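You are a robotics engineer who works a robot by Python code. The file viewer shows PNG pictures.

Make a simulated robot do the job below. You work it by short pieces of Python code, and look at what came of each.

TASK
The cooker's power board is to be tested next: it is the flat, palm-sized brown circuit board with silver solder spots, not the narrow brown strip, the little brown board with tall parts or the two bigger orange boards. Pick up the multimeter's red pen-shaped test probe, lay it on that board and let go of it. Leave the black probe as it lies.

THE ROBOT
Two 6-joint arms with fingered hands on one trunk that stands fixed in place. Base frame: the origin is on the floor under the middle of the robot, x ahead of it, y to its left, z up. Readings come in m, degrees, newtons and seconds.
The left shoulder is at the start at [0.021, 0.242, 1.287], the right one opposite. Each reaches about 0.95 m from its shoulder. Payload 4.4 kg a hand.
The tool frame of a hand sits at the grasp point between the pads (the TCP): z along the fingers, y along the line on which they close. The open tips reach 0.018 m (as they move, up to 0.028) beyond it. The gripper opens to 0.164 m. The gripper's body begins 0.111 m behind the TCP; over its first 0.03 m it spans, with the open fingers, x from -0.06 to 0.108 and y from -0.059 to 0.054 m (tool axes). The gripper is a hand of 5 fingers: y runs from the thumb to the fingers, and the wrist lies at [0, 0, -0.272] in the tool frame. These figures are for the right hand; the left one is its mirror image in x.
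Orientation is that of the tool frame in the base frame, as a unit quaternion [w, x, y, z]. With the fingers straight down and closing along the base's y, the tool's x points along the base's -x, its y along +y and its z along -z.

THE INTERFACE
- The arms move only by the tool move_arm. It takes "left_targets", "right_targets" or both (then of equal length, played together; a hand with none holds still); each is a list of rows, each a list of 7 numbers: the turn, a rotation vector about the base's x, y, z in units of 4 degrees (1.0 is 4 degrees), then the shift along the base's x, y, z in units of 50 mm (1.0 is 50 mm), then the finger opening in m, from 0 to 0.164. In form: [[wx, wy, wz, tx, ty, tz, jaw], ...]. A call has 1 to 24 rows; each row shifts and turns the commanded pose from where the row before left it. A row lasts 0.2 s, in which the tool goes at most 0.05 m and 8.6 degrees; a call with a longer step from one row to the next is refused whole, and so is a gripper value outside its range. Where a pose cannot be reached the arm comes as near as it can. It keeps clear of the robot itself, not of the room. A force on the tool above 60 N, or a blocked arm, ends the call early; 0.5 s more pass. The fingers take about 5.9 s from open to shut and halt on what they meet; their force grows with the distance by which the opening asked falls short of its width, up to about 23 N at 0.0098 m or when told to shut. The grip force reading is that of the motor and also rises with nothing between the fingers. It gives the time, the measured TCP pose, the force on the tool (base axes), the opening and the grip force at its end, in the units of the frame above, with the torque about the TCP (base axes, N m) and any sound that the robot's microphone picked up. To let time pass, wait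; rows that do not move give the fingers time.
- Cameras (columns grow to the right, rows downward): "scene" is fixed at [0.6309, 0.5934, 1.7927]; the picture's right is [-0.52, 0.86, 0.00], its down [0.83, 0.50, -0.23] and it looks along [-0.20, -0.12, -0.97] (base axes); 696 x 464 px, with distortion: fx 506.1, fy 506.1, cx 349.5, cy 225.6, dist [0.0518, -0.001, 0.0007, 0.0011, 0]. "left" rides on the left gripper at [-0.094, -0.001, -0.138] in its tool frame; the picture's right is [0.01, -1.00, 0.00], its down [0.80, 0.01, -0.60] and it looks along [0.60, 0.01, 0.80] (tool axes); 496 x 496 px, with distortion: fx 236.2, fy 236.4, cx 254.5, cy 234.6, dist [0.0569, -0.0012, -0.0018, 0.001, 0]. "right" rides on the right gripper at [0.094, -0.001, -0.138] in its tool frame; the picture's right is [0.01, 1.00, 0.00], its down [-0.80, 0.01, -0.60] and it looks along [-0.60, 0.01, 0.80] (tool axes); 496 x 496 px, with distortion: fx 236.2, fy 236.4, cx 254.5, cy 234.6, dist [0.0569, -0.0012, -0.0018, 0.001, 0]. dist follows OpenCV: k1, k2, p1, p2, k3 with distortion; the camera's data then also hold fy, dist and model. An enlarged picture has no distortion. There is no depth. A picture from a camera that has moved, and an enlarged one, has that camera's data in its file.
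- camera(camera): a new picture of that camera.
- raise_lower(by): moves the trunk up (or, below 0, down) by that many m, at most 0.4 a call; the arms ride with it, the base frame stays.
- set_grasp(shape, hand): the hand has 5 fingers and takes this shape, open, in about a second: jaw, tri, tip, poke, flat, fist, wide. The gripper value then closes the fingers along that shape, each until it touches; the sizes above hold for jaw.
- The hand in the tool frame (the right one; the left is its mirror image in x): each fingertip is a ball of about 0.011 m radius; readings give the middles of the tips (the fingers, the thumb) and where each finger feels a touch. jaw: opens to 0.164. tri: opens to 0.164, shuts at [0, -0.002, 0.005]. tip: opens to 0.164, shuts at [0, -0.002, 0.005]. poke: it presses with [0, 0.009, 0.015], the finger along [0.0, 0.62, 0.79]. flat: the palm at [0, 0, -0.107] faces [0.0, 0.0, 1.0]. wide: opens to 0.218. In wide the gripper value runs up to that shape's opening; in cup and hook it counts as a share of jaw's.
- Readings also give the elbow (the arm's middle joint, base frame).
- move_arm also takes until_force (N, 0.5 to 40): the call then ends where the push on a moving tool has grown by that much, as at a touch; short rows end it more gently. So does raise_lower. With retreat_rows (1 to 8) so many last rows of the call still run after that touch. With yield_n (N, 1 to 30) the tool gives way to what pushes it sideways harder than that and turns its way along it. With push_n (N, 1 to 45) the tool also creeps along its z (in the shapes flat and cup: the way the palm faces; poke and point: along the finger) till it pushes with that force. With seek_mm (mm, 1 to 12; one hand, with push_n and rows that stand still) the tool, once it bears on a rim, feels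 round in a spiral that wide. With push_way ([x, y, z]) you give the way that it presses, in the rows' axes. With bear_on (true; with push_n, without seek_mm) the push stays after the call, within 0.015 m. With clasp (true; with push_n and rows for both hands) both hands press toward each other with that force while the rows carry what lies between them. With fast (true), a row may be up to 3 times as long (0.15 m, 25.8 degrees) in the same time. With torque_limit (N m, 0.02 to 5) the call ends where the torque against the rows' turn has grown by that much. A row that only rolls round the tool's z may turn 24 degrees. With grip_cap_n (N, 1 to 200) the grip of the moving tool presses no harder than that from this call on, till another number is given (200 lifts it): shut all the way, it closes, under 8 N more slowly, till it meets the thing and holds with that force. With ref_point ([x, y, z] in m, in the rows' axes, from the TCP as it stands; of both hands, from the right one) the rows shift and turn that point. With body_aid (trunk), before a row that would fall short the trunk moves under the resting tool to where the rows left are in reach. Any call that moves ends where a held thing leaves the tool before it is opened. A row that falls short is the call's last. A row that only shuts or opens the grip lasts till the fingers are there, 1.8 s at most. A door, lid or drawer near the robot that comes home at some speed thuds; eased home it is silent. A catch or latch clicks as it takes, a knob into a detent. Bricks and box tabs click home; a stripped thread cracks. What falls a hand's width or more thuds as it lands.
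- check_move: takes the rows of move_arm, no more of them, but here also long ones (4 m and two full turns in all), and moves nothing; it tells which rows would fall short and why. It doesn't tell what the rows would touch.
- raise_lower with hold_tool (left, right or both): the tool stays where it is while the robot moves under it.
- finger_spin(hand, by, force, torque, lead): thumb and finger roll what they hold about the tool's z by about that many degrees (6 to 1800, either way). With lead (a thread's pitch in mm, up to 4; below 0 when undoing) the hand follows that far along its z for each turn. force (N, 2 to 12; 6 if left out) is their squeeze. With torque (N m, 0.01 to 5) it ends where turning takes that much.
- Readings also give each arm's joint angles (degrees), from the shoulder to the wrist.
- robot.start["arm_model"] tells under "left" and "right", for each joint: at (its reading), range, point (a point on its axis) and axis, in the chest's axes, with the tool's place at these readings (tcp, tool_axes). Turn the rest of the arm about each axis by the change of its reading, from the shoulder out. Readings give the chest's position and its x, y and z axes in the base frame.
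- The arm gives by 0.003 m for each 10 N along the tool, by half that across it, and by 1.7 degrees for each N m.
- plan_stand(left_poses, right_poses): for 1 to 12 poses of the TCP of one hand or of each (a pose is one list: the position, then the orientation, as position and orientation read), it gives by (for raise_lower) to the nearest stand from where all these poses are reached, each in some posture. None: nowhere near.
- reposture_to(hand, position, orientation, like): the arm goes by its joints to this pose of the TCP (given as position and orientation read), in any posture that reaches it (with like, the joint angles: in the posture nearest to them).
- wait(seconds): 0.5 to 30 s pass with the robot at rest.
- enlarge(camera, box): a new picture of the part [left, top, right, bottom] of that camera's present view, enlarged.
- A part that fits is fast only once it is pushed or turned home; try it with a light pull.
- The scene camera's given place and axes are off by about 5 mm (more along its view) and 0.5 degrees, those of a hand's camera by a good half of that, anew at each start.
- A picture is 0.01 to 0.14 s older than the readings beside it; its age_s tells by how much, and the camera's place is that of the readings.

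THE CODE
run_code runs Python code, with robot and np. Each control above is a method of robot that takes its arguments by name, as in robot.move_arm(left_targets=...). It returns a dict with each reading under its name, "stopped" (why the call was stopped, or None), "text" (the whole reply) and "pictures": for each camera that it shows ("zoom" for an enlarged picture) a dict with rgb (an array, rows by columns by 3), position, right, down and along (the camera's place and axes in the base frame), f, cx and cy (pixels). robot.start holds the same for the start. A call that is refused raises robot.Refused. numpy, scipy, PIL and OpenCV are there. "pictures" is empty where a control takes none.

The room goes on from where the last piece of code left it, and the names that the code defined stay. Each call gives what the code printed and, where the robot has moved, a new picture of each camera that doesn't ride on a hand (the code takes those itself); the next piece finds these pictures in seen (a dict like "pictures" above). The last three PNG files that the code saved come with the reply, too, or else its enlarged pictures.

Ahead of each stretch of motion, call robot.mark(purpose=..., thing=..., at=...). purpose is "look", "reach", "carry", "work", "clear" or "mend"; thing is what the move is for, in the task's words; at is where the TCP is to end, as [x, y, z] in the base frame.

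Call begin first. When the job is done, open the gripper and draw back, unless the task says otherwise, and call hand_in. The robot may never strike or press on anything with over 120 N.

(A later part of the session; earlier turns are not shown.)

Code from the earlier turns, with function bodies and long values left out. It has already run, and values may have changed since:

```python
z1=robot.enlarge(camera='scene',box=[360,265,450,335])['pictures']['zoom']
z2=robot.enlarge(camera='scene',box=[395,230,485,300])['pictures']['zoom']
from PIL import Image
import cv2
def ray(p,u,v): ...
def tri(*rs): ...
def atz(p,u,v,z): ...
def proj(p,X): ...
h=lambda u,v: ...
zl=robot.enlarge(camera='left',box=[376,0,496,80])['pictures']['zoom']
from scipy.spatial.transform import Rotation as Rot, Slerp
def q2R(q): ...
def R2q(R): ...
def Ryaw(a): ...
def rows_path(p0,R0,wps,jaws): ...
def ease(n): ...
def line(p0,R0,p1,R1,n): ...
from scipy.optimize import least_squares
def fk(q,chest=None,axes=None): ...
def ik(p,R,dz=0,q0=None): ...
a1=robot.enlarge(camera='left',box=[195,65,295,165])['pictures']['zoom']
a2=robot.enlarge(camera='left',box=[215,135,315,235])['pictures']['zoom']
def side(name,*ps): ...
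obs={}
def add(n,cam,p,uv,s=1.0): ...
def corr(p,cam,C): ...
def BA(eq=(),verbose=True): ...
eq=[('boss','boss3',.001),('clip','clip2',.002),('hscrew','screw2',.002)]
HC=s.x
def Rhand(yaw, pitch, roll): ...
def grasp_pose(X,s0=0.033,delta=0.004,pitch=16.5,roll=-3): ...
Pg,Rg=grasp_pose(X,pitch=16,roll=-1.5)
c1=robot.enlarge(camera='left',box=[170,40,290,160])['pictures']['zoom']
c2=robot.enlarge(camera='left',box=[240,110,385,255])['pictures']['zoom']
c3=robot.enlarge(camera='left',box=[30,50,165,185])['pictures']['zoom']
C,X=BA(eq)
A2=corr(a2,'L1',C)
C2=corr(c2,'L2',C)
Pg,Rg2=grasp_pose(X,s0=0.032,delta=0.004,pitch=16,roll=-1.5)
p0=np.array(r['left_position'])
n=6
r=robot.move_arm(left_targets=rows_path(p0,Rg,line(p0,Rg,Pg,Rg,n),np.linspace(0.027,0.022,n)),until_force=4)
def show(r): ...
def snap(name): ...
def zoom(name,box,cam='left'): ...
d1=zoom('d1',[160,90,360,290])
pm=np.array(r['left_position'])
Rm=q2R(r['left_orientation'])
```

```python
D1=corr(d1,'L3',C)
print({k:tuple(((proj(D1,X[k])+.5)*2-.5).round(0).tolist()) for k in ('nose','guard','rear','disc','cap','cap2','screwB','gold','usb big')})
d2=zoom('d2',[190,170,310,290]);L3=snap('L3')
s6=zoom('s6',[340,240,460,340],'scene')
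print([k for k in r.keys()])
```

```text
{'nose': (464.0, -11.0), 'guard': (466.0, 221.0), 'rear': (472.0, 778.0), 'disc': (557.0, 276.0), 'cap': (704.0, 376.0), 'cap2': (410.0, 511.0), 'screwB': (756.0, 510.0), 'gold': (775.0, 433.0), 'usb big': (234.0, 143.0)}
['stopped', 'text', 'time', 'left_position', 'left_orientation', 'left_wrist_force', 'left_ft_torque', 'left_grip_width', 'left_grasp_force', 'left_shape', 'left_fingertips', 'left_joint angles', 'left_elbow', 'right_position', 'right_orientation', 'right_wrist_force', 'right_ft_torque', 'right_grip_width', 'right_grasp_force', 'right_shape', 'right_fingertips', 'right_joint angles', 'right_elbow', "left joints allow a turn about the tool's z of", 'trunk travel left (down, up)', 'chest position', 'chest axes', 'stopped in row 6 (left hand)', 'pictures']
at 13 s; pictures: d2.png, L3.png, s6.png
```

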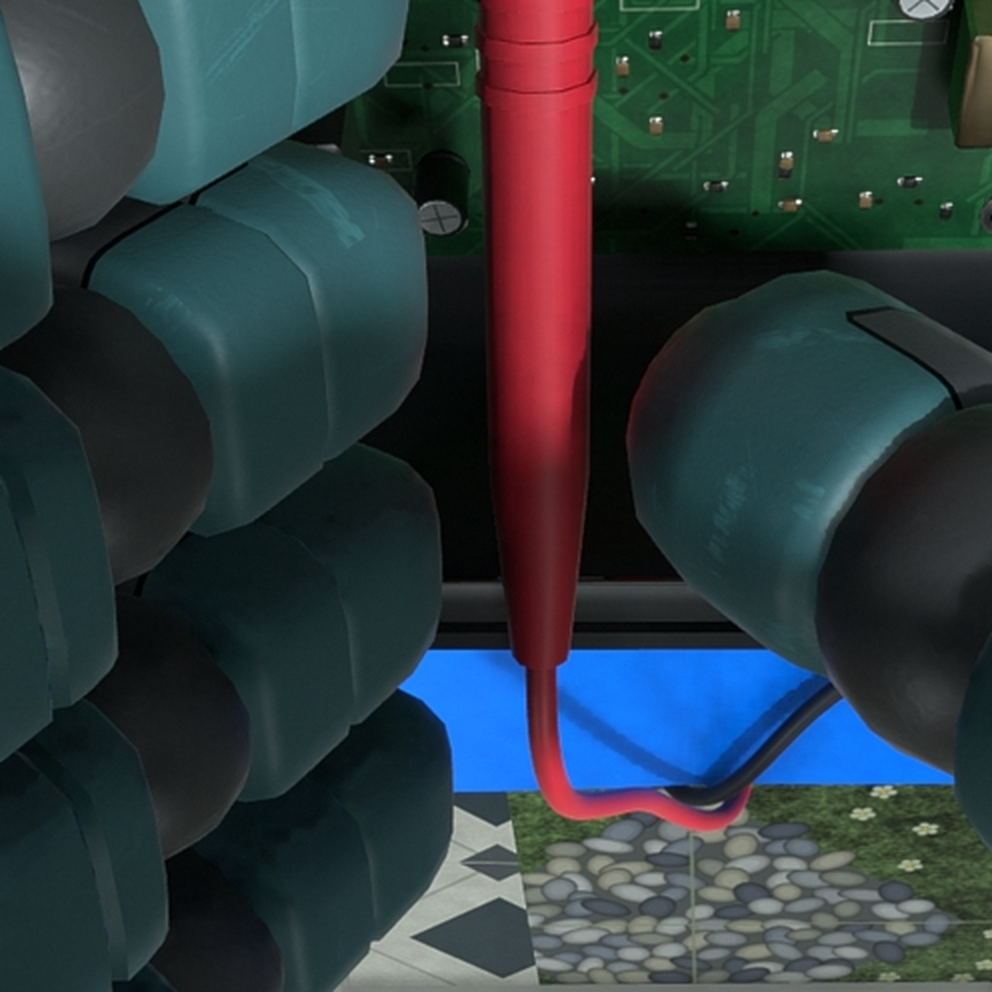

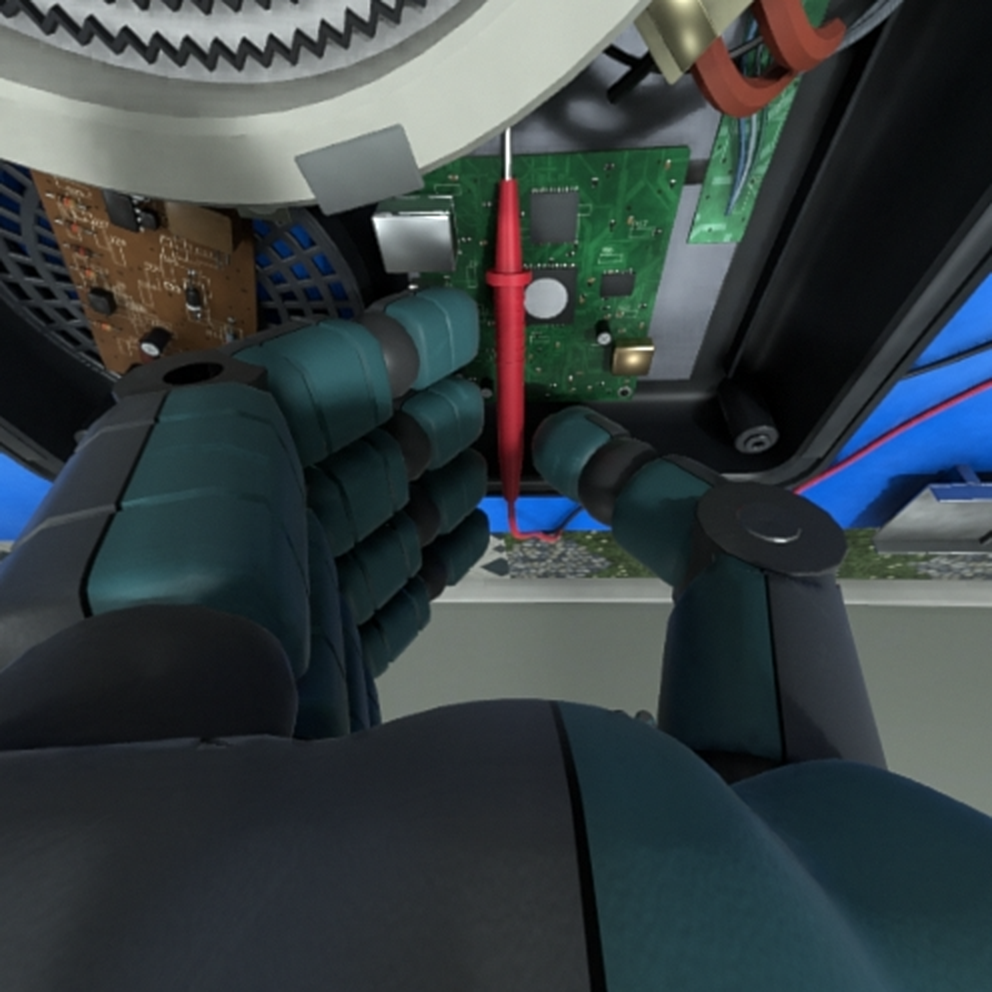

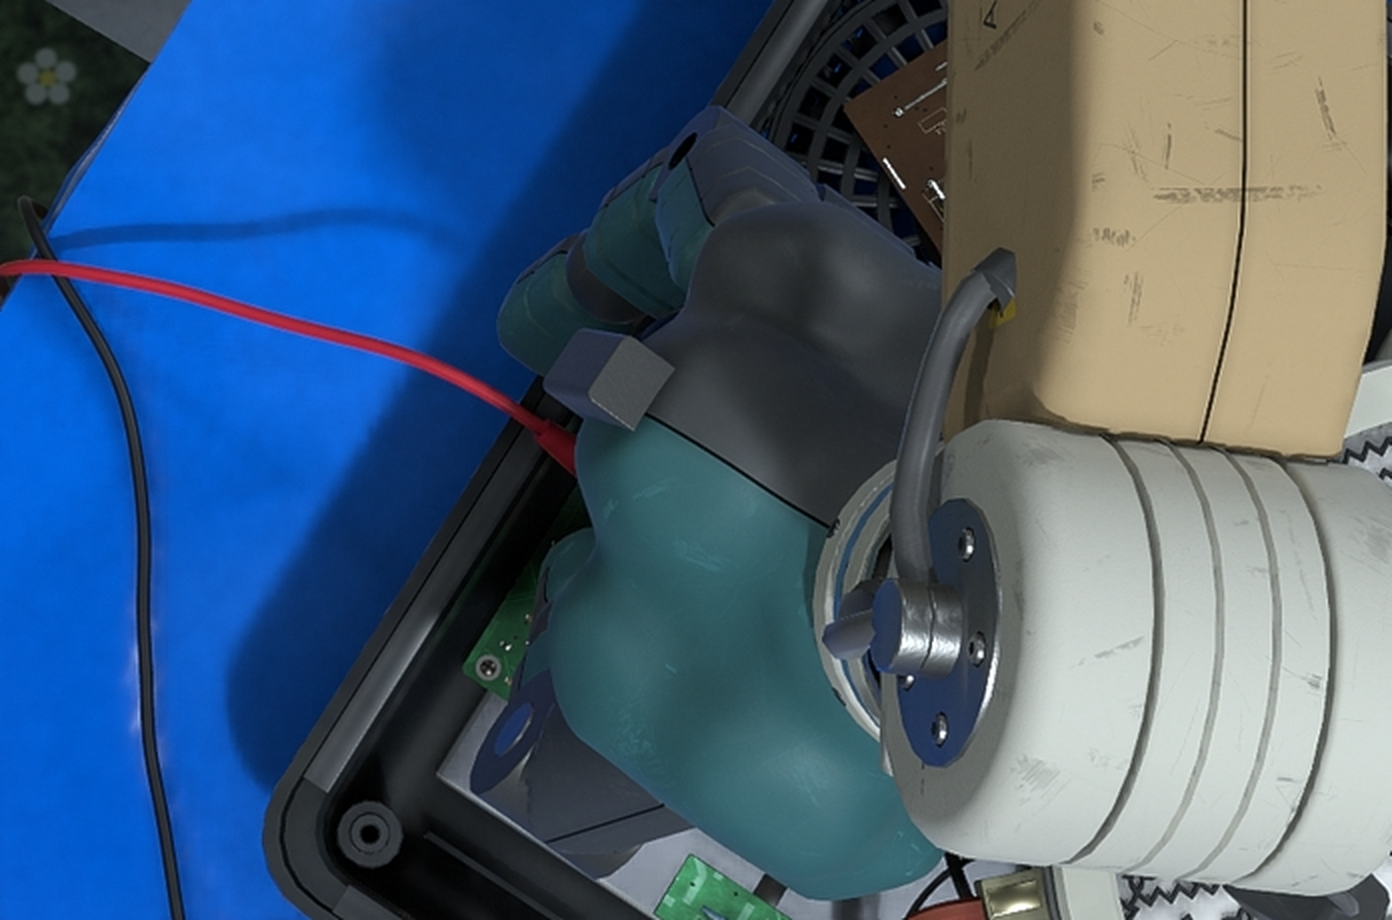

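```python
for n,uv in [('nose',(467,3)),('guard',(470,235)),('rear',(475,788)),('disc',(560,287)),('cap',(706,386)),('cap2',(413,520)),('screwB',(757,519)),('gold',(777,443)),('usb big',(239,155))]:
    add(n,'L3',d1,h(*uv),1.0)
for n,uv in [('boss3',(757,438)),('clip',(361,169)),('capD',(150,348)),('D3',(193,298)),('transistor',(98,301))]:
    add(n,'L3',L3,h(*uv),.7)
import inspect
def BA2():
    names=list(obs);views=sorted({o[0] for v in obs.values() for o in v}-{'S'});cams=['S','L']+views
    X0=[tri(*[ray(p,*uv) for _,p,uv,_ in obs[n]])[0] for n in names]
    sig={'S':np.r_[.004,.004,.008,np.radians([.4,.4,.4])],'L':np.r_[.002,.002,.004,np.radians([.25,.25,.25])]}
    for v in views: sig[v]=np.r_[[.001]*3,np.radians([.2]*3)]
    pre=[]
    for i,n in enumerate(names):
        for cam,p,uv,s in obs[n]:
            A=np.array([p['right'],p['down'],p['along']]).T;d=np.linalg.solve(A,ray(p,*uv)[1]);pre.append((i,cam,np.array(p['position']),A,d[:2]/d[2],s/p['f']))
    def f(x):
        C={c:x[6*k:6*k+6]*sig[c] for k,c in enumerate(cams)};X=x[6*len(cams):].reshape(-1,3);res=list(x[:6*len(cams)])
        CC={c:(C['S'] if c=='S' else C['L']+C[c]) for c in ['S']+views};RM={c:Rot.from_rotvec(v[3:]).as_matrix() for c,v in CC.items()}
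        for i,cam,o,A,m,s in pre:
            Y=RM[cam].T@(A.T@(X[i]-o)-CC[cam][:3]);res+=list((Y[:2]/Y[2]-m)/s)
        for a,b,s in eq: res.append((X[names.index(a),2]-X[names.index(b),2])/s)
        return np.array(res)
    s=least_squares(f,np.r_[np.zeros(6*len(cams)),np.ravel(X0)],x_scale='jac')
    return {c:s.x[6*k:6*k+6]*sig[c] for k,c in enumerate(cams)},dict(zip(names,s.x[6*len(cams):].reshape(-1,3)))
C,X=BA2()
for c in C: print(c,(C[c][:3]*1000).round(1),np.degrees(C[c][3:]).round(2))
for n in ('rear','guard','nose','usb big','usb small','rim ring','J24','capD'): print(n,X[n].round(4))
def true_tool(p,view,pm,Rm):
    A=np.array([p['right'],p['down'],p['along']]).T;c=C[view];dR=Rot.from_rotvec(A@c[3:]);o=np.array(p['position'])
    return o+A@c[:3]+dR.apply(pm-o),dR*Rm
pt,Rt=true_tool(L3,'L3',pm,Rm);print(pt)
print('tips',(pt+Rt.apply(r['left_fingertips'])).round(4))
print('probe in tool',Rt.inv().apply(np.array([X['rear'],X['guard'],X['nose']])-pt).round(4))
D1=corr(d1,'L3',C);im=np.array(Image.fromarray(d1['rgb']).resize((992,992),Image.LANCZOS))
for t in pt+Rt.apply(r['left_fingertips']):
    uv=(proj(D1,t)+.5)*2-.5;rad=0.011*D1['f']*2/((t-D1['position'])@D1['along'])
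    cv2.circle(im,tuple(int(v) for v in uv),int(rad),(255,255,0),1);cv2.circle(im,tuple(int(v) for v in uv),2,(255,255,0),-1)
Image.fromarray(im).save('ov.png')
```

```text
S [ 0.4  1.8 -0.6] [-0.16  0.21  0.06]
L [-1.   0.   0.5] [ 0.11  0.02 -0.03]
L0 [-0.1 -0.1 -0.1] [ 0.09 -0.04  0.03]
L1 [-0.2  0.1 -0.2] [-0.01 -0.03 -0.02]
L2 [0.5 0.6 0.3] [-0.02  0.01 -0.08]
L3 [-0.5 -0.7 -0. ] [0.01 0.07 0.05]
rear [0.4965 0.5971 0.7591]
guard [0.5007 0.6757 0.7314]
nose [0.5019 0.6984 0.7235]
usb big [0.4745 0.6863 0.73  ]
usb small [0.4727 0.6618 0.7221]
rim ring [0.3214 0.7916 0.7529]
J24 [0.3834 0.685  0.7267]
capD [0.3772 0.657  0.7347]
[0.49907291 0.62868214 0.75727872]
tips [[0.4803 0.6689 0.7398]
 [0.4785 0.642  0.7489]
 [0.4771 0.6148 0.7559]
 [0.476  0.5864 0.7639]
 [0.5189 0.6272 0.7559]]
probe in tool [[ 0.031   0.0007  0.0069]
 [-0.0523  0.0005  0.0121]
 [-0.0764  0.0004  0.0135]]
at 13 s; pictures: ov.png
```

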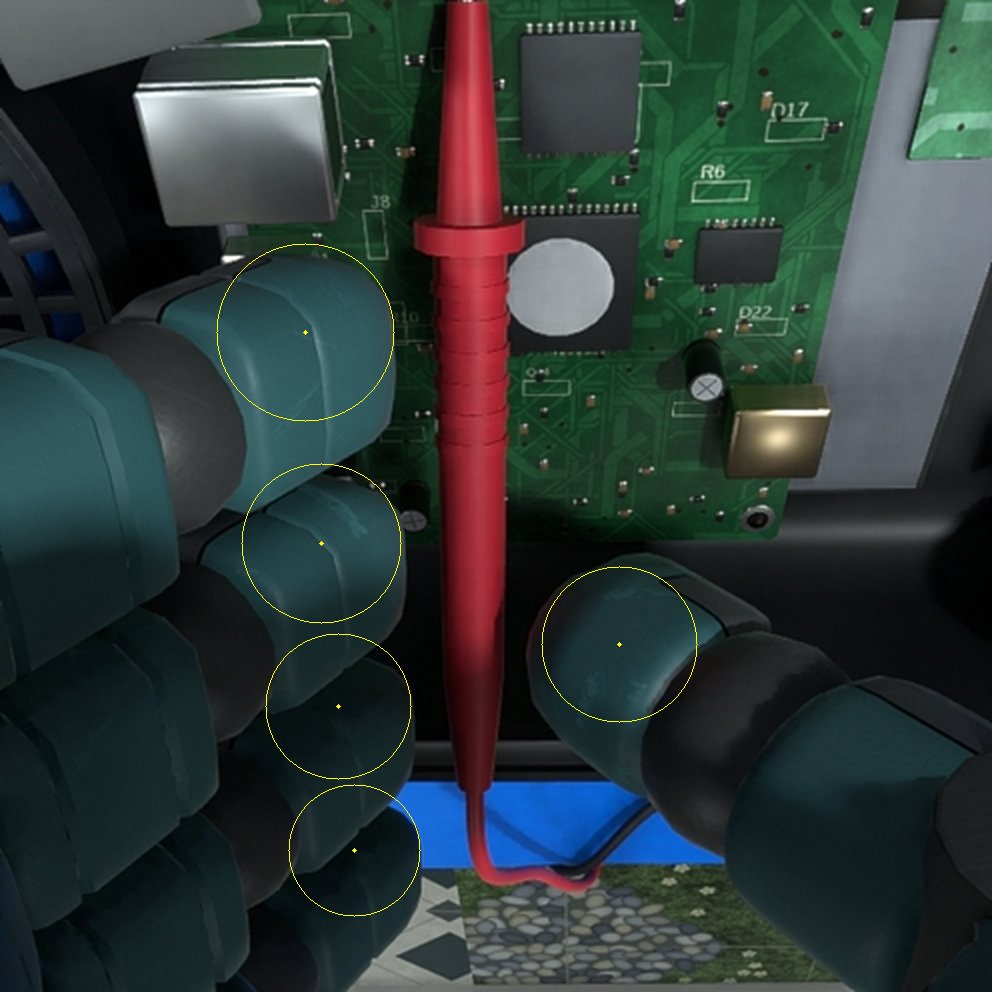

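```python
r=robot.move_arm(left_targets=[[0,0,0,0,0,0,0.0]]*3,grip_cap_n=12);show(r)
e1=zoom('e1',[160,90,360,290])
```

```text
time: 15.2
left_position: [0.4986, 0.6282, 0.7582]
left_orientation: [-0.11, -0.68, 0.72, -0.084]
left_wrist_force: [-1.0, -2.1, 1.1]
left_mean force: [-0.76, -1.27, 0.74]
left_ft_torque: [-0.05, 0.01, 0.01]
left_grip_width: 0.0
left_grasp_force: 4.8
left_shape: tri
left_fingertips: [[-0.0433, 0.0113, 0.0076], [-0.0139, 0.0116, 0.0064], [0.014, 0.0109, 0.0063], [0.0432, 0.0113, 0.0069], [0.0009, -0.0131, 0.0032]]
left_touch: [-, [-0.0136, 0.0022, 0.012], [0.0138, 0.0027, 0.0117], [0.0362, 0.0129, 0.0182], [0.0003, -0.0041, 0.0114]]
left_joint angles: [37.4, 60.6, 0.0, 45.5, -116.8, 105.0, -27.9]
left_elbow: [0.2253, 0.53, 1.0123]
left joints allow a turn about the tool's z of: [140.0, -200.0]
at 15 s; pictures: scene, e1.png
```

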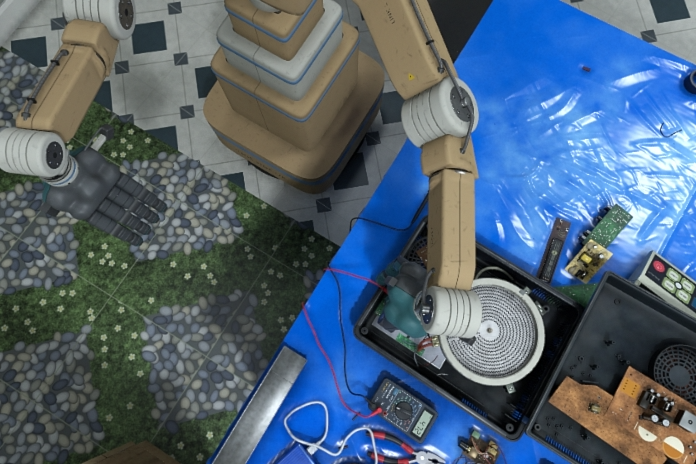

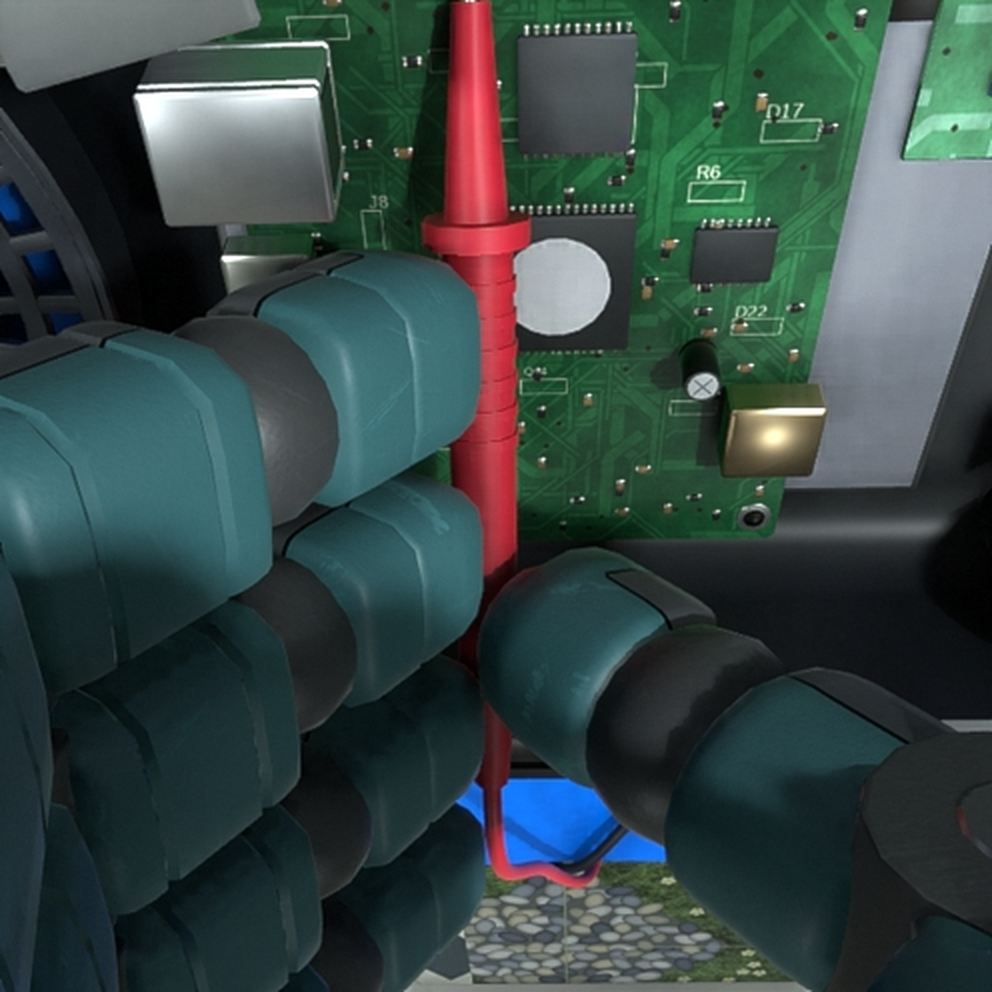

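```python
pm=np.array(r['left_position']);Rm=q2R(r['left_orientation'])
print('rim touch',pm+Rm.apply([0.0362,0.0129,0.0182]));ax0=pm+Rm.apply([0,-0.0012,0.014]);print('axis pt',ax0)
print('tips',(pm+Rm.apply(r['left_fingertips'])).round(4))
E1=corr(e1,'L3',C)
print('tip',X['tip'],'slope',np.degrees(np.arctan2(ax0[2]-X['tip'][2],X['tip'][1]-ax0[1])))
A1=corr(a1,'L1',C);C1=corr(c1,'L2',C)
print('usb corners',tri(ray(A1,*h(464,655)),ray(C1,*h(548,634)),ray(D1,*h(335,219))),tri(ray(A1,*h(246,671)),ray(C1,*h(300,639)),ray(D1,*h(166,225))))
for pitch in (16,18,20):
  for roll in (-8,-11,-14,-17):
    R=Rhand(87,pitch,roll);p=pm+[0,0.001,-0.003]
    print(pitch,roll,robot.check_move(left_targets=rows_path(pm,Rg,[(p,R),(p+[-0.005,-0.005,0.03],R)],[0.02]*2))['text'].split('\n')[0][:230])
```

```text
rim touch [0.48308093 0.5892835  0.75093678]
axis pt [0.499179   0.62433874 0.74470202]
tips [[0.4892 0.6684 0.7394]
 [0.4875 0.6405 0.7486]
 [0.4867 0.6137 0.7563]
 [0.4848 0.5855 0.7637]
 [0.5115 0.6257 0.755 ]]
tip [0.50264081 0.7135221  0.71437581] slope 18.780260687685892
usb corners (array([0.4846, 0.6779, 0.7303]), [0.0002, 0.0001, 0.0001]) (array([0.464 , 0.6789, 0.7309]), [0.0001, 0.0001, 0.0001])
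16 -8 every row is in reach
16 -11 every row is in reach
16 -14 left hand would fall short: row 1 (row 1: the arm is stretched; short by 0.002 m and 3.0 degrees; another posture of the arm reaches the last pose; with body_aid the robot looks for a place from which the rows are in reach)
16 -17 left hand would fall short: row 1, 2 (row 1: the arm is stretched; short by 0.001 m and 7.0 degrees; the last pose is in reach with the trunk moved by -0.05 m; with body_aid the robot looks for a place from which the rows are in r
18 -8 every row is in reach
18 -11 every row is in reach
18 -14 left hand would fall short: row 1, 2 (row 1: the arm is stretched; short by 0.001 m and 5.0 degrees; the last pose is in reach with the trunk moved by -0.05 m; with body_aid the robot looks for a place from which the rows are in r
18 -17 left hand would fall short: row 1, 2 (row 1: the arm is stretched; short by 0.002 m and 8.0 degrees; no clear posture reaches the last pose from here; it does with the tool turned by [10.0, -12.0, 0.0] degrees about the base axes;
20 -8 every row is in reach
20 -11 left hand would fall short: row 1, 2 (row 1: the arm is stretched; short by 0.001 m and 4.0 degrees; the last pose is in reach with the trunk moved by -0.25 m; with body_aid the robot looks for a place from which the rows are in r
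20 -14 left hand would fall short: row 1, 2 (row 1: the arm is stretched; short by 0.002 m and 6.0 degrees; no clear posture reaches the last pose from here; it does with the tool turned by [10.0, -11.0, 1.0] degrees about the base axes;
20 -17 left hand would fall short: row 1, 2 (row 1: the arm is stretched; short by 0.002 m and 9.0 degrees; no clear posture reaches the last pose from here; it does with the tool turned by [-1.0, -28.0, 10.0] degrees about the base axes
at 15 s; pictures: scene
```

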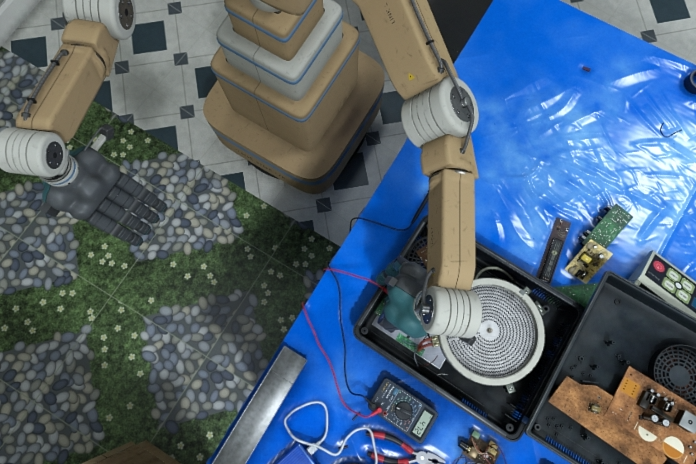

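```python
Rn=Rhand(87,18.5,-10)
lit=np.array([0.043,0.0113,0.007])
pn=pm+Rg.apply(lit)-Rn.apply(lit)+[0,-0.001,-0.001]
ya=Rn.inv().apply(ax0-pn);pn=pn+[(-0.0012-ya[1])/1.0,0,0]
print(pn,Rn.inv().apply(ax0-pn))
tipsn=np.array([[-.043,.0135,.007],[-.014,.0135,.007],[.014,.0135,.007],[.043,.0135,.007],[0,-.016,.003]])
print((pn+Rn.apply(tipsn)).round(4))
robot.mark(purpose='reach',thing='red test probe',at=[float(v) for v in pn])
n=6
wp=[(pm,Rg)]+line(pm,Rg,pn,Rn,n)
r=robot.move_arm(left_targets=rows_path(pm,Rg,wp,[0.018]*(n+1)),until_force=8);show(r)
e2=zoom('e2',[160,90,360,290])
pm=np.array(r['left_position']);Rm=q2R(r['left_orientation'])
print('tips',(pm+Rm.apply(r['left_fingertips'])).round(4),Rm.inv().apply(ax0-pm))
```

```text
[0.49966607 0.62630136 0.75364271] [-0.0009541  -0.00120384  0.0090369 ]
[[0.4872 0.6663 0.7357]
 [0.4858 0.6389 0.7449]
 [0.4844 0.6124 0.7538]
 [0.483  0.5849 0.763 ]
 [0.5148 0.6237 0.7482]]
time: 18.3
left_position: [0.5017, 0.6264, 0.7532]
left_orientation: [-0.171, -0.669, 0.722, -0.053]
left_wrist_force: [0.0, -0.2, 0.4]
left_ft_torque: [0.04, -0.01, 0.02]
left_grip_width: 0.0176
left_grasp_force: 0.0
left_shape: tri
left_fingertips: [[-0.0424, 0.0202, 0.0067], [-0.0141, 0.0206, 0.0073], [0.0138, 0.0199, 0.0068], [0.0428, 0.0204, 0.0068], [-0.0001, -0.0233, 0.0036]]
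left_joint angles: [63.7, 55.2, 0.0, 3.4, -141.6, 100.6, -47.4]
left_elbow: [0.3171, 0.4745, 1.092]
left joints allow a turn about the tool's z of: [130.0, -220.0]
tips [[0.4827 0.6665 0.7365]
 [0.4808 0.6396 0.745 ]
 [0.4803 0.6132 0.7542]
 [0.4784 0.5858 0.7635]
 [0.524  0.6231 0.7463]] [-0.00062731  0.0009798   0.00902587]
at 18 s; pictures: scene, e2.png
```

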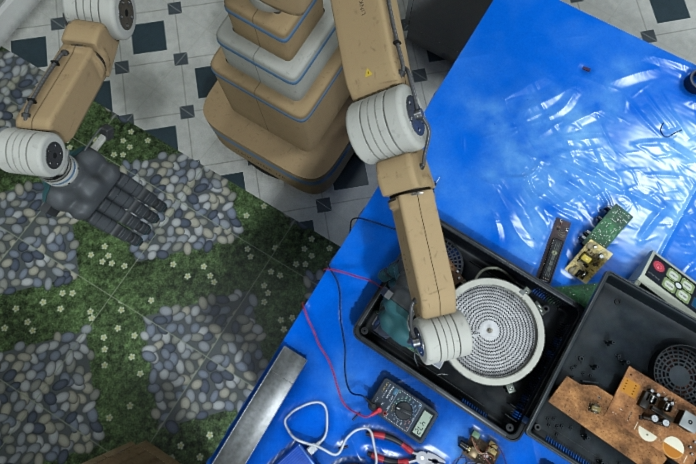

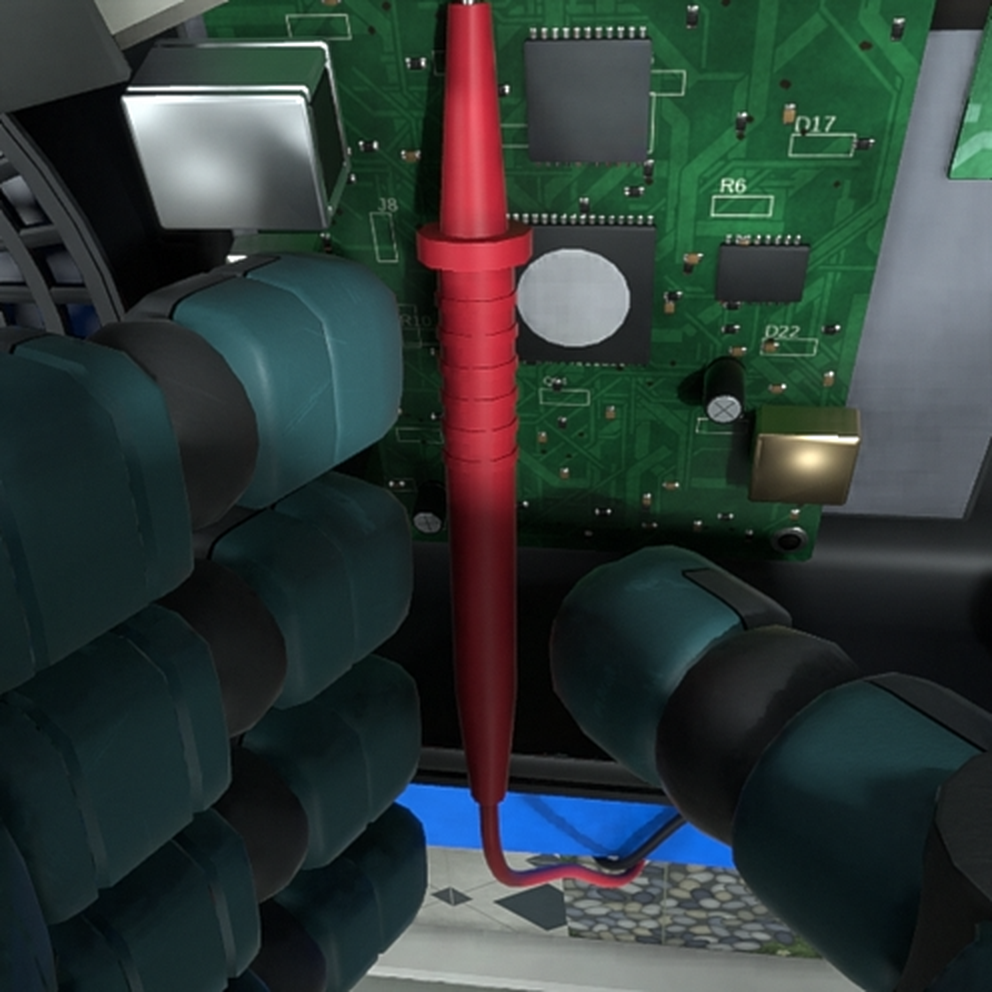

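```python
r=robot.move_arm(left_targets=[[0,0,0,0,0,0,0.0]]*2,grip_cap_n=12);show(r)
e3=zoom('e3',[160,90,360,290])
pm=np.array(r['left_position']);Rm=q2R(r['left_orientation'])
print(r['chest position'],r['chest axes'])
```

```text
time: 20.1
left_position: [0.5015, 0.6266, 0.7531]
left_orientation: [-0.171, -0.669, 0.722, -0.053]
left_wrist_force: [0.2, -0.1, 0.1]
left_mean force: [0.02, -0.03, 0.33]
left_ft_torque: [-0.03, 0.01, 0.0]
left_grip_width: 0.0026
left_grasp_force: 11.5
left_shape: tri
left_fingertips: [[-0.0437, 0.0117, 0.0072], [-0.0139, 0.0122, 0.007], [0.0142, 0.0118, 0.0072], [0.0433, 0.0119, 0.0067], [0.0008, -0.0158, 0.0032]]
left_touch: [[-0.0421, 0.0015, 0.0101], [-0.0143, 0.0029, 0.009], [0.0139, 0.0044, 0.0085], -, [-0.0004, -0.0048, 0.0072]]
left_joint angles: [63.6, 55.2, 0.0, 3.5, -141.5, 100.6, -47.4]
left_elbow: [0.319, 0.4774, 1.0892]
left joints allow a turn about the tool's z of: [130.0, -220.0]
[0.0261, 0.0041, 1.1249] [[0.9972, -0.0003, -0.0744], [0.0, 1.0, -0.0043], [0.0744, 0.0043, 0.9972]]
at 20 s; pictures: scene, e3.png
```

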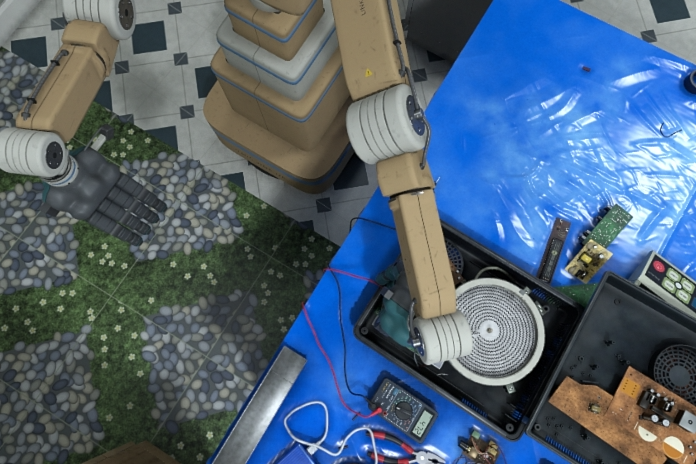

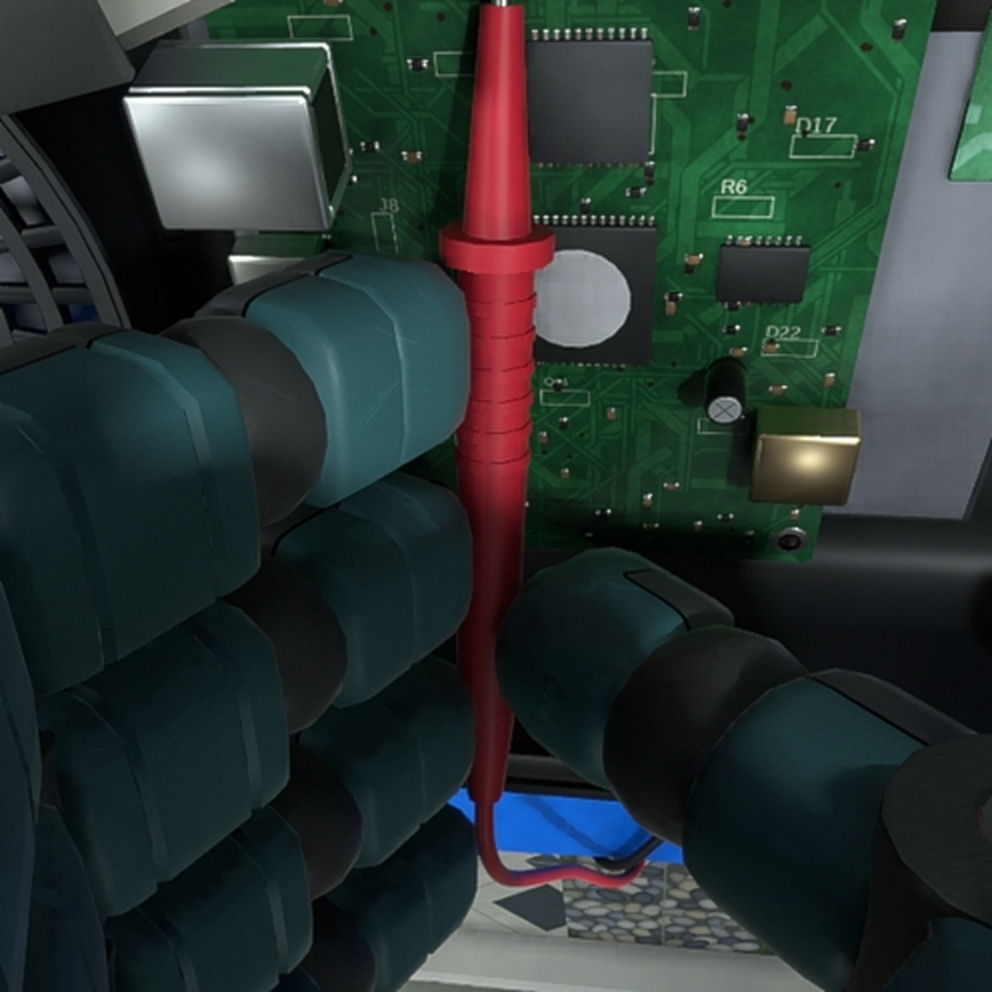

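```python
def pr(s): # probe axis in tool frame, s from rear
    x=0.031-s;return np.array([x,-0.0008+0.03*x,0.0092-0.02*x])
print('tip now',pm+Rm.apply(pr(.124)),'guard',pm+Rm.apply(pr(.084)),'rear',pm+Rm.apply(pr(0)))
Z2=corr(z2,'S',C)
gp=np.array([atz(Z2,*a,0.724) for a in [(130,215),(320,34),(501,215),(310,400)]])[:,:2]
GC=least_squares(lambda c:np.linalg.norm(gp-c[:2],axis=1)-c[2],[.39,.66,.06]).x;print('grille',GC)
BC=np.array([atz(Z2,*a,0.726) for a in [(320,59),(192,141),(368,403),(503,322)]]);print(BC)
Rh=Rhand(116,11,-8);Ph=np.array([0.384,0.696,0.762])-Rh.apply(pr(.084));print('hover',Ph)
n=18;S=ease(n)
B=[pm,pm+[-0.004,-0.012,0.06],Ph+[0.02,-0.035,0.05],Ph]
sl=Slerp([0,1],Rot.concatenate([Rn,Rh]))
wp=[((1-s)**3*B[0]+3*s*(1-s)**2*B[1]+3*s*s*(1-s)*B[2]+s**3*B[3],sl(min(1,s**1.3))) for s in S]
for p,R in wp:
    t=p+R.apply(pr(.124));print(p.round(3),'tip',t.round(3),'heater gap',round(np.linalg.norm(t[:2]-HC[:2])-HC[2],3),'index z',(p+R.apply([-.043,.012,.007]))[2].round(3))
rows=rows_path(pm,Rn,wp,[0]*n)
print(robot.check_move(left_targets=rows)['text'])
```

```text
tip now [0.50747918 0.71094364 0.71266966] guard [0.50454998 0.67342527 0.72630314] rear [0.49839865 0.59463669 0.75493343]
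grille [0.3907832  0.66567978 0.06012431]
[[0.3454 0.642  0.726 ]
 [0.3908 0.6195 0.726 ]
 [0.4358 0.7093 0.726 ]
 [0.3906 0.734  0.726 ]]
hover [0.40508532 0.65062706 0.78241287]
[0.501 0.626 0.755] tip [0.507 0.711 0.714] heater gap 0.015 index z 0.737
[0.501 0.625 0.759] tip [0.506 0.71  0.719] heater gap 0.015 index z 0.741
[0.5   0.624 0.766] tip [0.504 0.709 0.726] heater gap 0.015 index z 0.748
[0.497 0.623 0.774] tip [0.5   0.708 0.734] heater gap 0.015 index z 0.756
[0.493 0.621 0.783] tip [0.494 0.707 0.743] heater gap 0.014 index z 0.765
[0.487 0.62  0.791] tip [0.485 0.706 0.753] heater gap 0.013 index z 0.774
[0.479 0.62  0.799] tip [0.474 0.705 0.761] heater gap 0.012 index z 0.782
[0.47  0.62  0.805] tip [0.462 0.706 0.768] heater gap 0.011 index z 0.788
[0.459 0.621 0.809] tip [0.448 0.707 0.773] heater gap 0.011 index z 0.793
[0.449 0.623 0.811] tip [0.433 0.709 0.776] heater gap 0.012 index z 0.795
[0.438 0.626 0.81 ] tip [0.419 0.711 0.777] heater gap 0.014 index z 0.795
[0.429 0.63  0.808] tip [0.406 0.715 0.775] heater gap 0.017 index z 0.793
[0.421 0.634 0.803] tip [0.394 0.718 0.772] heater gap 0.02 index z 0.789
[0.415 0.639 0.798] tip [0.384 0.722 0.767] heater gap 0.022 index z 0.784
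[0.41  0.643 0.792] tip [0.377 0.726 0.762] heater gap 0.024 index z 0.779
[0.407 0.647 0.787] tip [0.372 0.729 0.758] heater gap 0.026 index z 0.774
[0.406 0.65  0.784] tip [0.369 0.731 0.755] heater gap 0.026 index z 0.77
[0.405 0.651 0.782] tip [0.368 0.732 0.753] heater gap 0.027 index z 0.769
every row is in reach
left fingertips at the last pose, as now bent (base frame): [[0.373, 0.681, 0.77], [0.385, 0.655, 0.775], [0.397, 0.63, 0.78], [0.41, 0.605, 0.786], [0.417, 0.655, 0.779]]
at 20 s; pictures: scene
```

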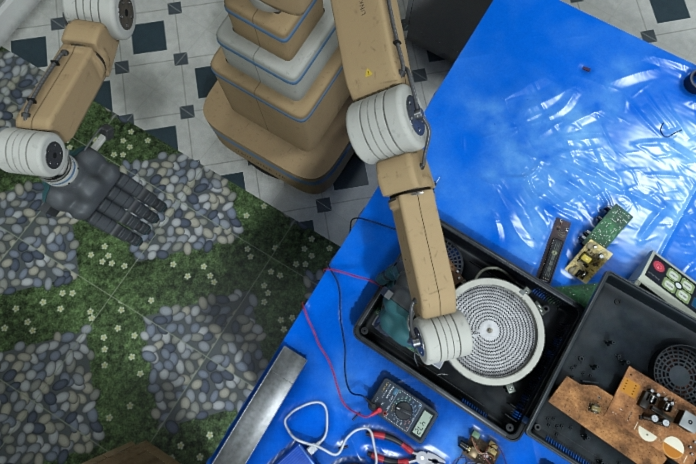

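```python
robot.mark(purpose='carry',thing='red test probe to the brown power board',at=[0.405,0.651,0.75])
r=robot.move_arm(left_targets=rows);show(r)
L4=snap('L4');f1=zoom('f1',[150,50,390,290]);s7=zoom('s7',[280,160,500,430],'scene')
pm=np.array(r['left_position']);Rm=q2R(r['left_orientation'])
```

```text
time: 24.0
left_position: [0.4022, 0.6486, 0.7826]
left_orientation: [0.097, 0.84, -0.531, 0.046]
left_wrist_force: [0.3, -1.0, 0.4]
left_ft_torque: [0.01, -0.01, 0.03]
left_grip_width: 0.0026
left_grasp_force: 11.9
left_shape: tri
left_fingertips: [[-0.0437, 0.0117, 0.0072], [-0.0139, 0.0122, 0.007], [0.0142, 0.0118, 0.0072], [0.0433, 0.0119, 0.0067], [0.0008, -0.0158, 0.0032]]
left_touch: [[-0.0415, 0.0019, 0.0091], [-0.0141, 0.0034, 0.0088], [0.0143, 0.0044, 0.0092], -, [-0.0006, -0.0054, 0.0074]]
left_joint angles: [9.6, 78.1, 0.0, 71.3, -91.6, 95.5, 10.4]
left_elbow: [0.095, 0.5876, 1.0544]
left joints allow a turn about the tool's z of: [180.0, -160.0]
at 24 s; pictures: scene, L4.png, f1.png, s7.png
```

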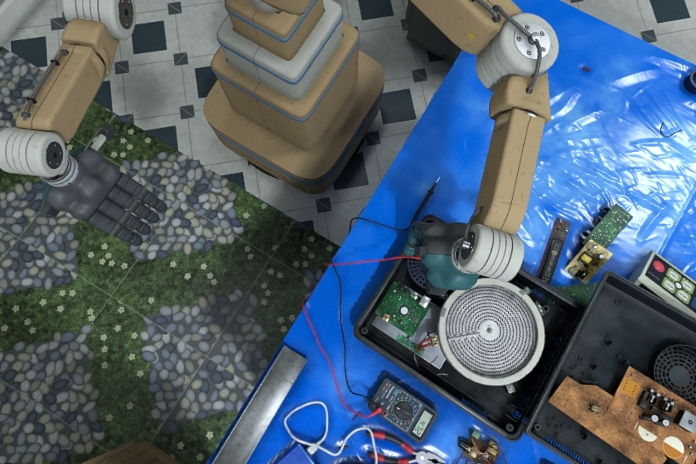

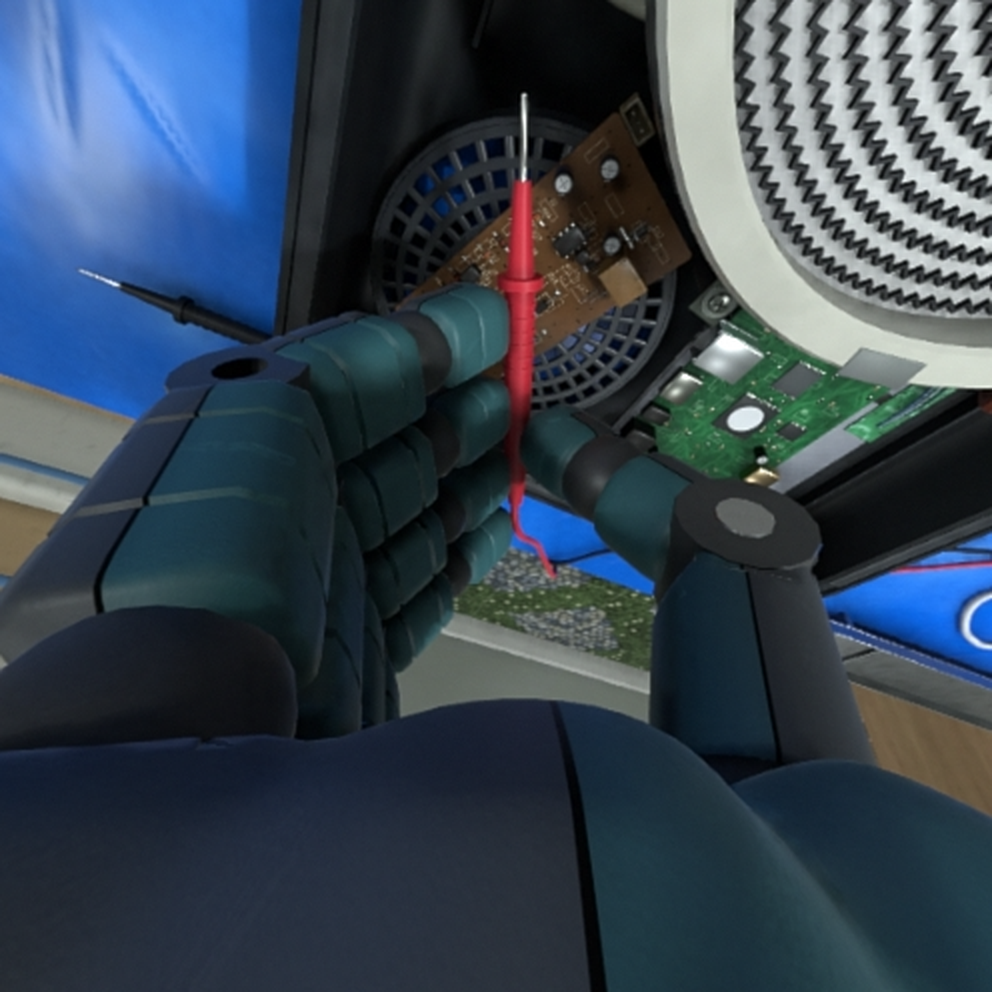

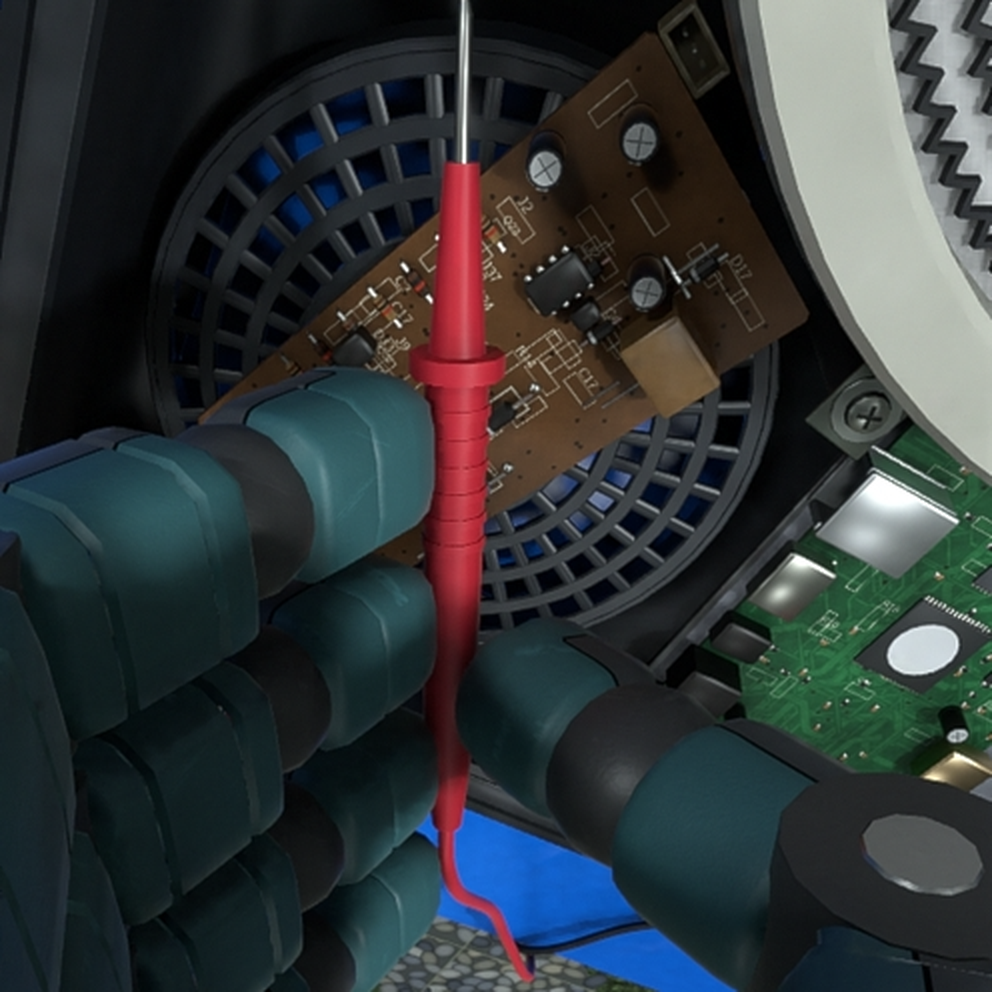

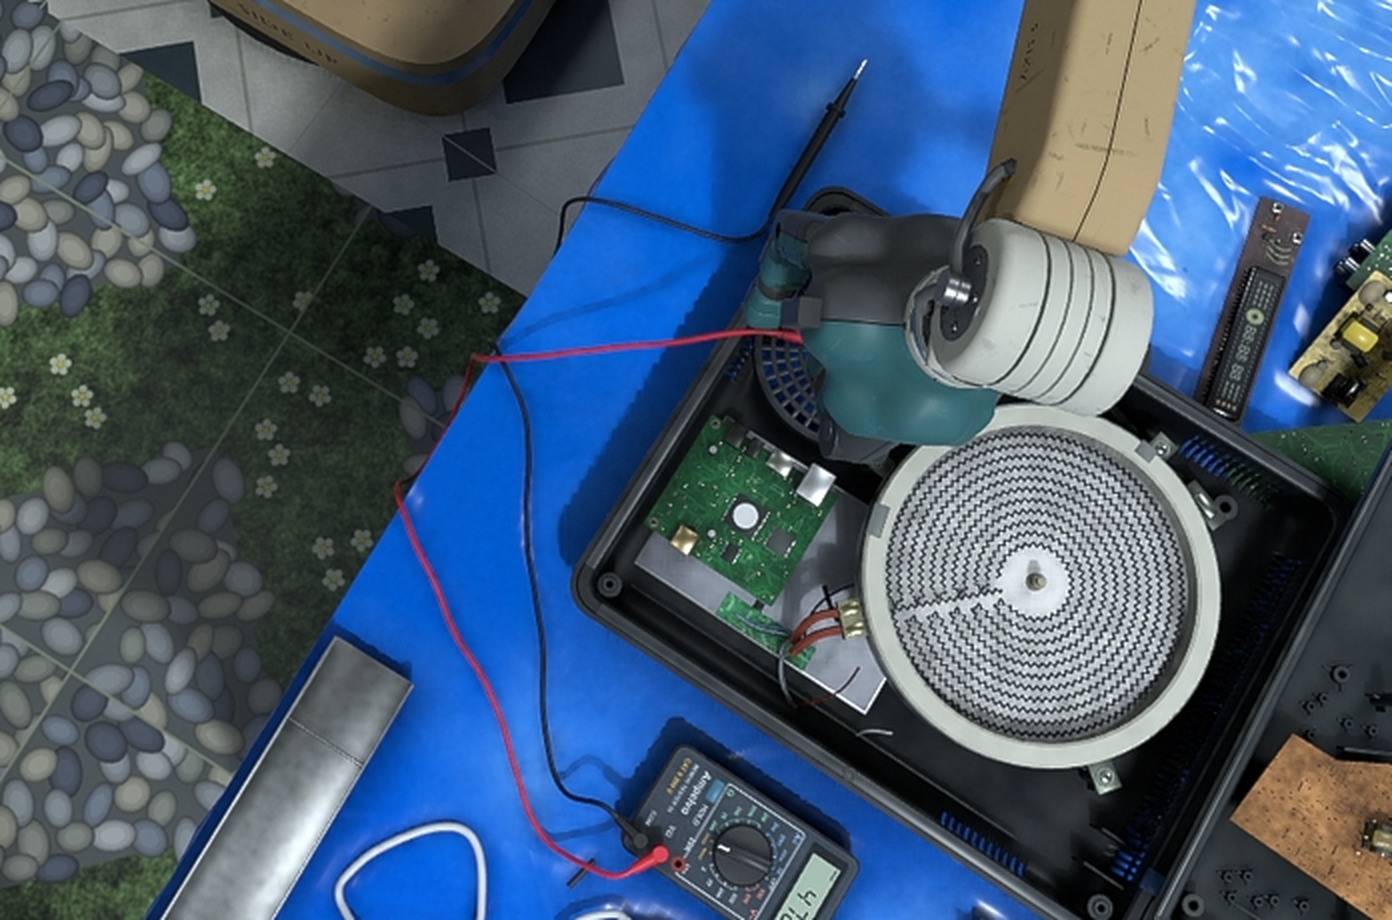

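```python
for n,uv in [('capA',(639,142)),('capB',(544,170)),('capC',(647,293)),('film',(670,367)),('IC',(558,284)),('hscrew',(868,412)),('transistor',(352,349)),('disc',(923,653)),('cap',(958,735)),('usb big',(888,522)),('D3 pad',(535,391))]:
    add(n,'L4',f1,h(*uv),1.0)
add('blk tip','L4',L4,h(79,270),.7);add('clip','L4',L4,h(879,367),.7)
C,X=BA2()
for c in C: print(c,(C[c][:3]*1000).round(1),np.degrees(C[c][3:]).round(2))
comps=['cap0','capD','redcap','transistor','R12','D3','IC','film','capC','capB','capA']
for n in comps+['J24','D3 pad','board corner','boss','boss3']: print(n,X[n].round(4))
pt,Rt=true_tool(L4,'L4',pm,Rm);print('tool',pt)
F1=corr(f1,'L4',C);L4c=corr(L4,'L4',C)
def on_axis(p,uv):
    o,d=ray(p,*uv);o=Rt.inv().apply(o-pt);d=Rt.inv().apply(d)
    t=(0.0092-0.02*o[0]-o[2])/(d[2]+0.02*d[0]);return (o+t*d).round(4)
print('tip',on_axis(L4c,h(525,94)),'nose',on_axis(F1,h(463,160)),'guard',on_axis(F1,h(458,362)),'rear',on_axis(F1,h(448,822)))
Z2=corr(z2,'S',C)
print('rim inner',[atz(Z2,*a,0.752) for a in [(198,8),(100,175),(8,335)]])
Z1=corr(z1,'S',C);print([atz(Z1,*a,0.752) for a in [(300,10),(170,230),(55,410)]])
```

```text
S [ 0.2  1.6 -1.7] [-0.13  0.22  0.09]
L [-1.4  0.2  0.7] [0.08 0.01 0.03]
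L0 [-0.  -0.  -0.1] [ 0.07 -0.04  0.06]
L1 [-0.3  0.2 -0.3] [ 0.02 -0.02 -0.04]
L2 [0.4 0.4 0.2] [-0.02  0.01 -0.11]
L3 [-0.5 -0.9 -0.1] [0.01 0.06 0.05]
L4 [0.1 0.4 0.2] [-0.03 -0.    0.05]
cap0 [0.3578 0.6414 0.7342]
capD [0.3765 0.6567 0.7344]
redcap [0.3703 0.6529 0.7291]
transistor [0.3677 0.6707 0.7289]
R12 [0.4001 0.6529 0.7278]
D3 [0.3964 0.6701 0.7266]
IC [0.395  0.6975 0.7286]
film [0.4181 0.6958 0.7336]
capC [0.4075 0.7049 0.7348]
capB [0.384  0.7136 0.7347]
capA [0.3947 0.7228 0.735 ]
J24 [0.3828 0.6848 0.7264]
D3 pad [0.4009 0.6781 0.7264]
board corner [0.3446 0.6415 0.7258]
boss [0.3307 0.6164 0.7425]
boss3 [0.5907 0.6086 0.7424]
tool [0.40253955 0.64823735 0.78276442]
tip [-0.0953 -0.0034  0.0111] nose [-0.0782 -0.0031  0.0108] guard [-0.053  -0.0024  0.0103] rear [ 0.0331 -0.0004  0.0085]
rim inner [array([0.3573, 0.599 , 0.752 ]), array([0.4207, 0.5989, 0.752 ]), array([0.4797, 0.5994, 0.752 ])]
[array([0.4434, 0.6013, 0.752 ]), array([0.524, 0.601, 0.752]), array([0.5895, 0.5985, 0.752 ])]
at 24 s; pictures: none, as the robot has not moved
```

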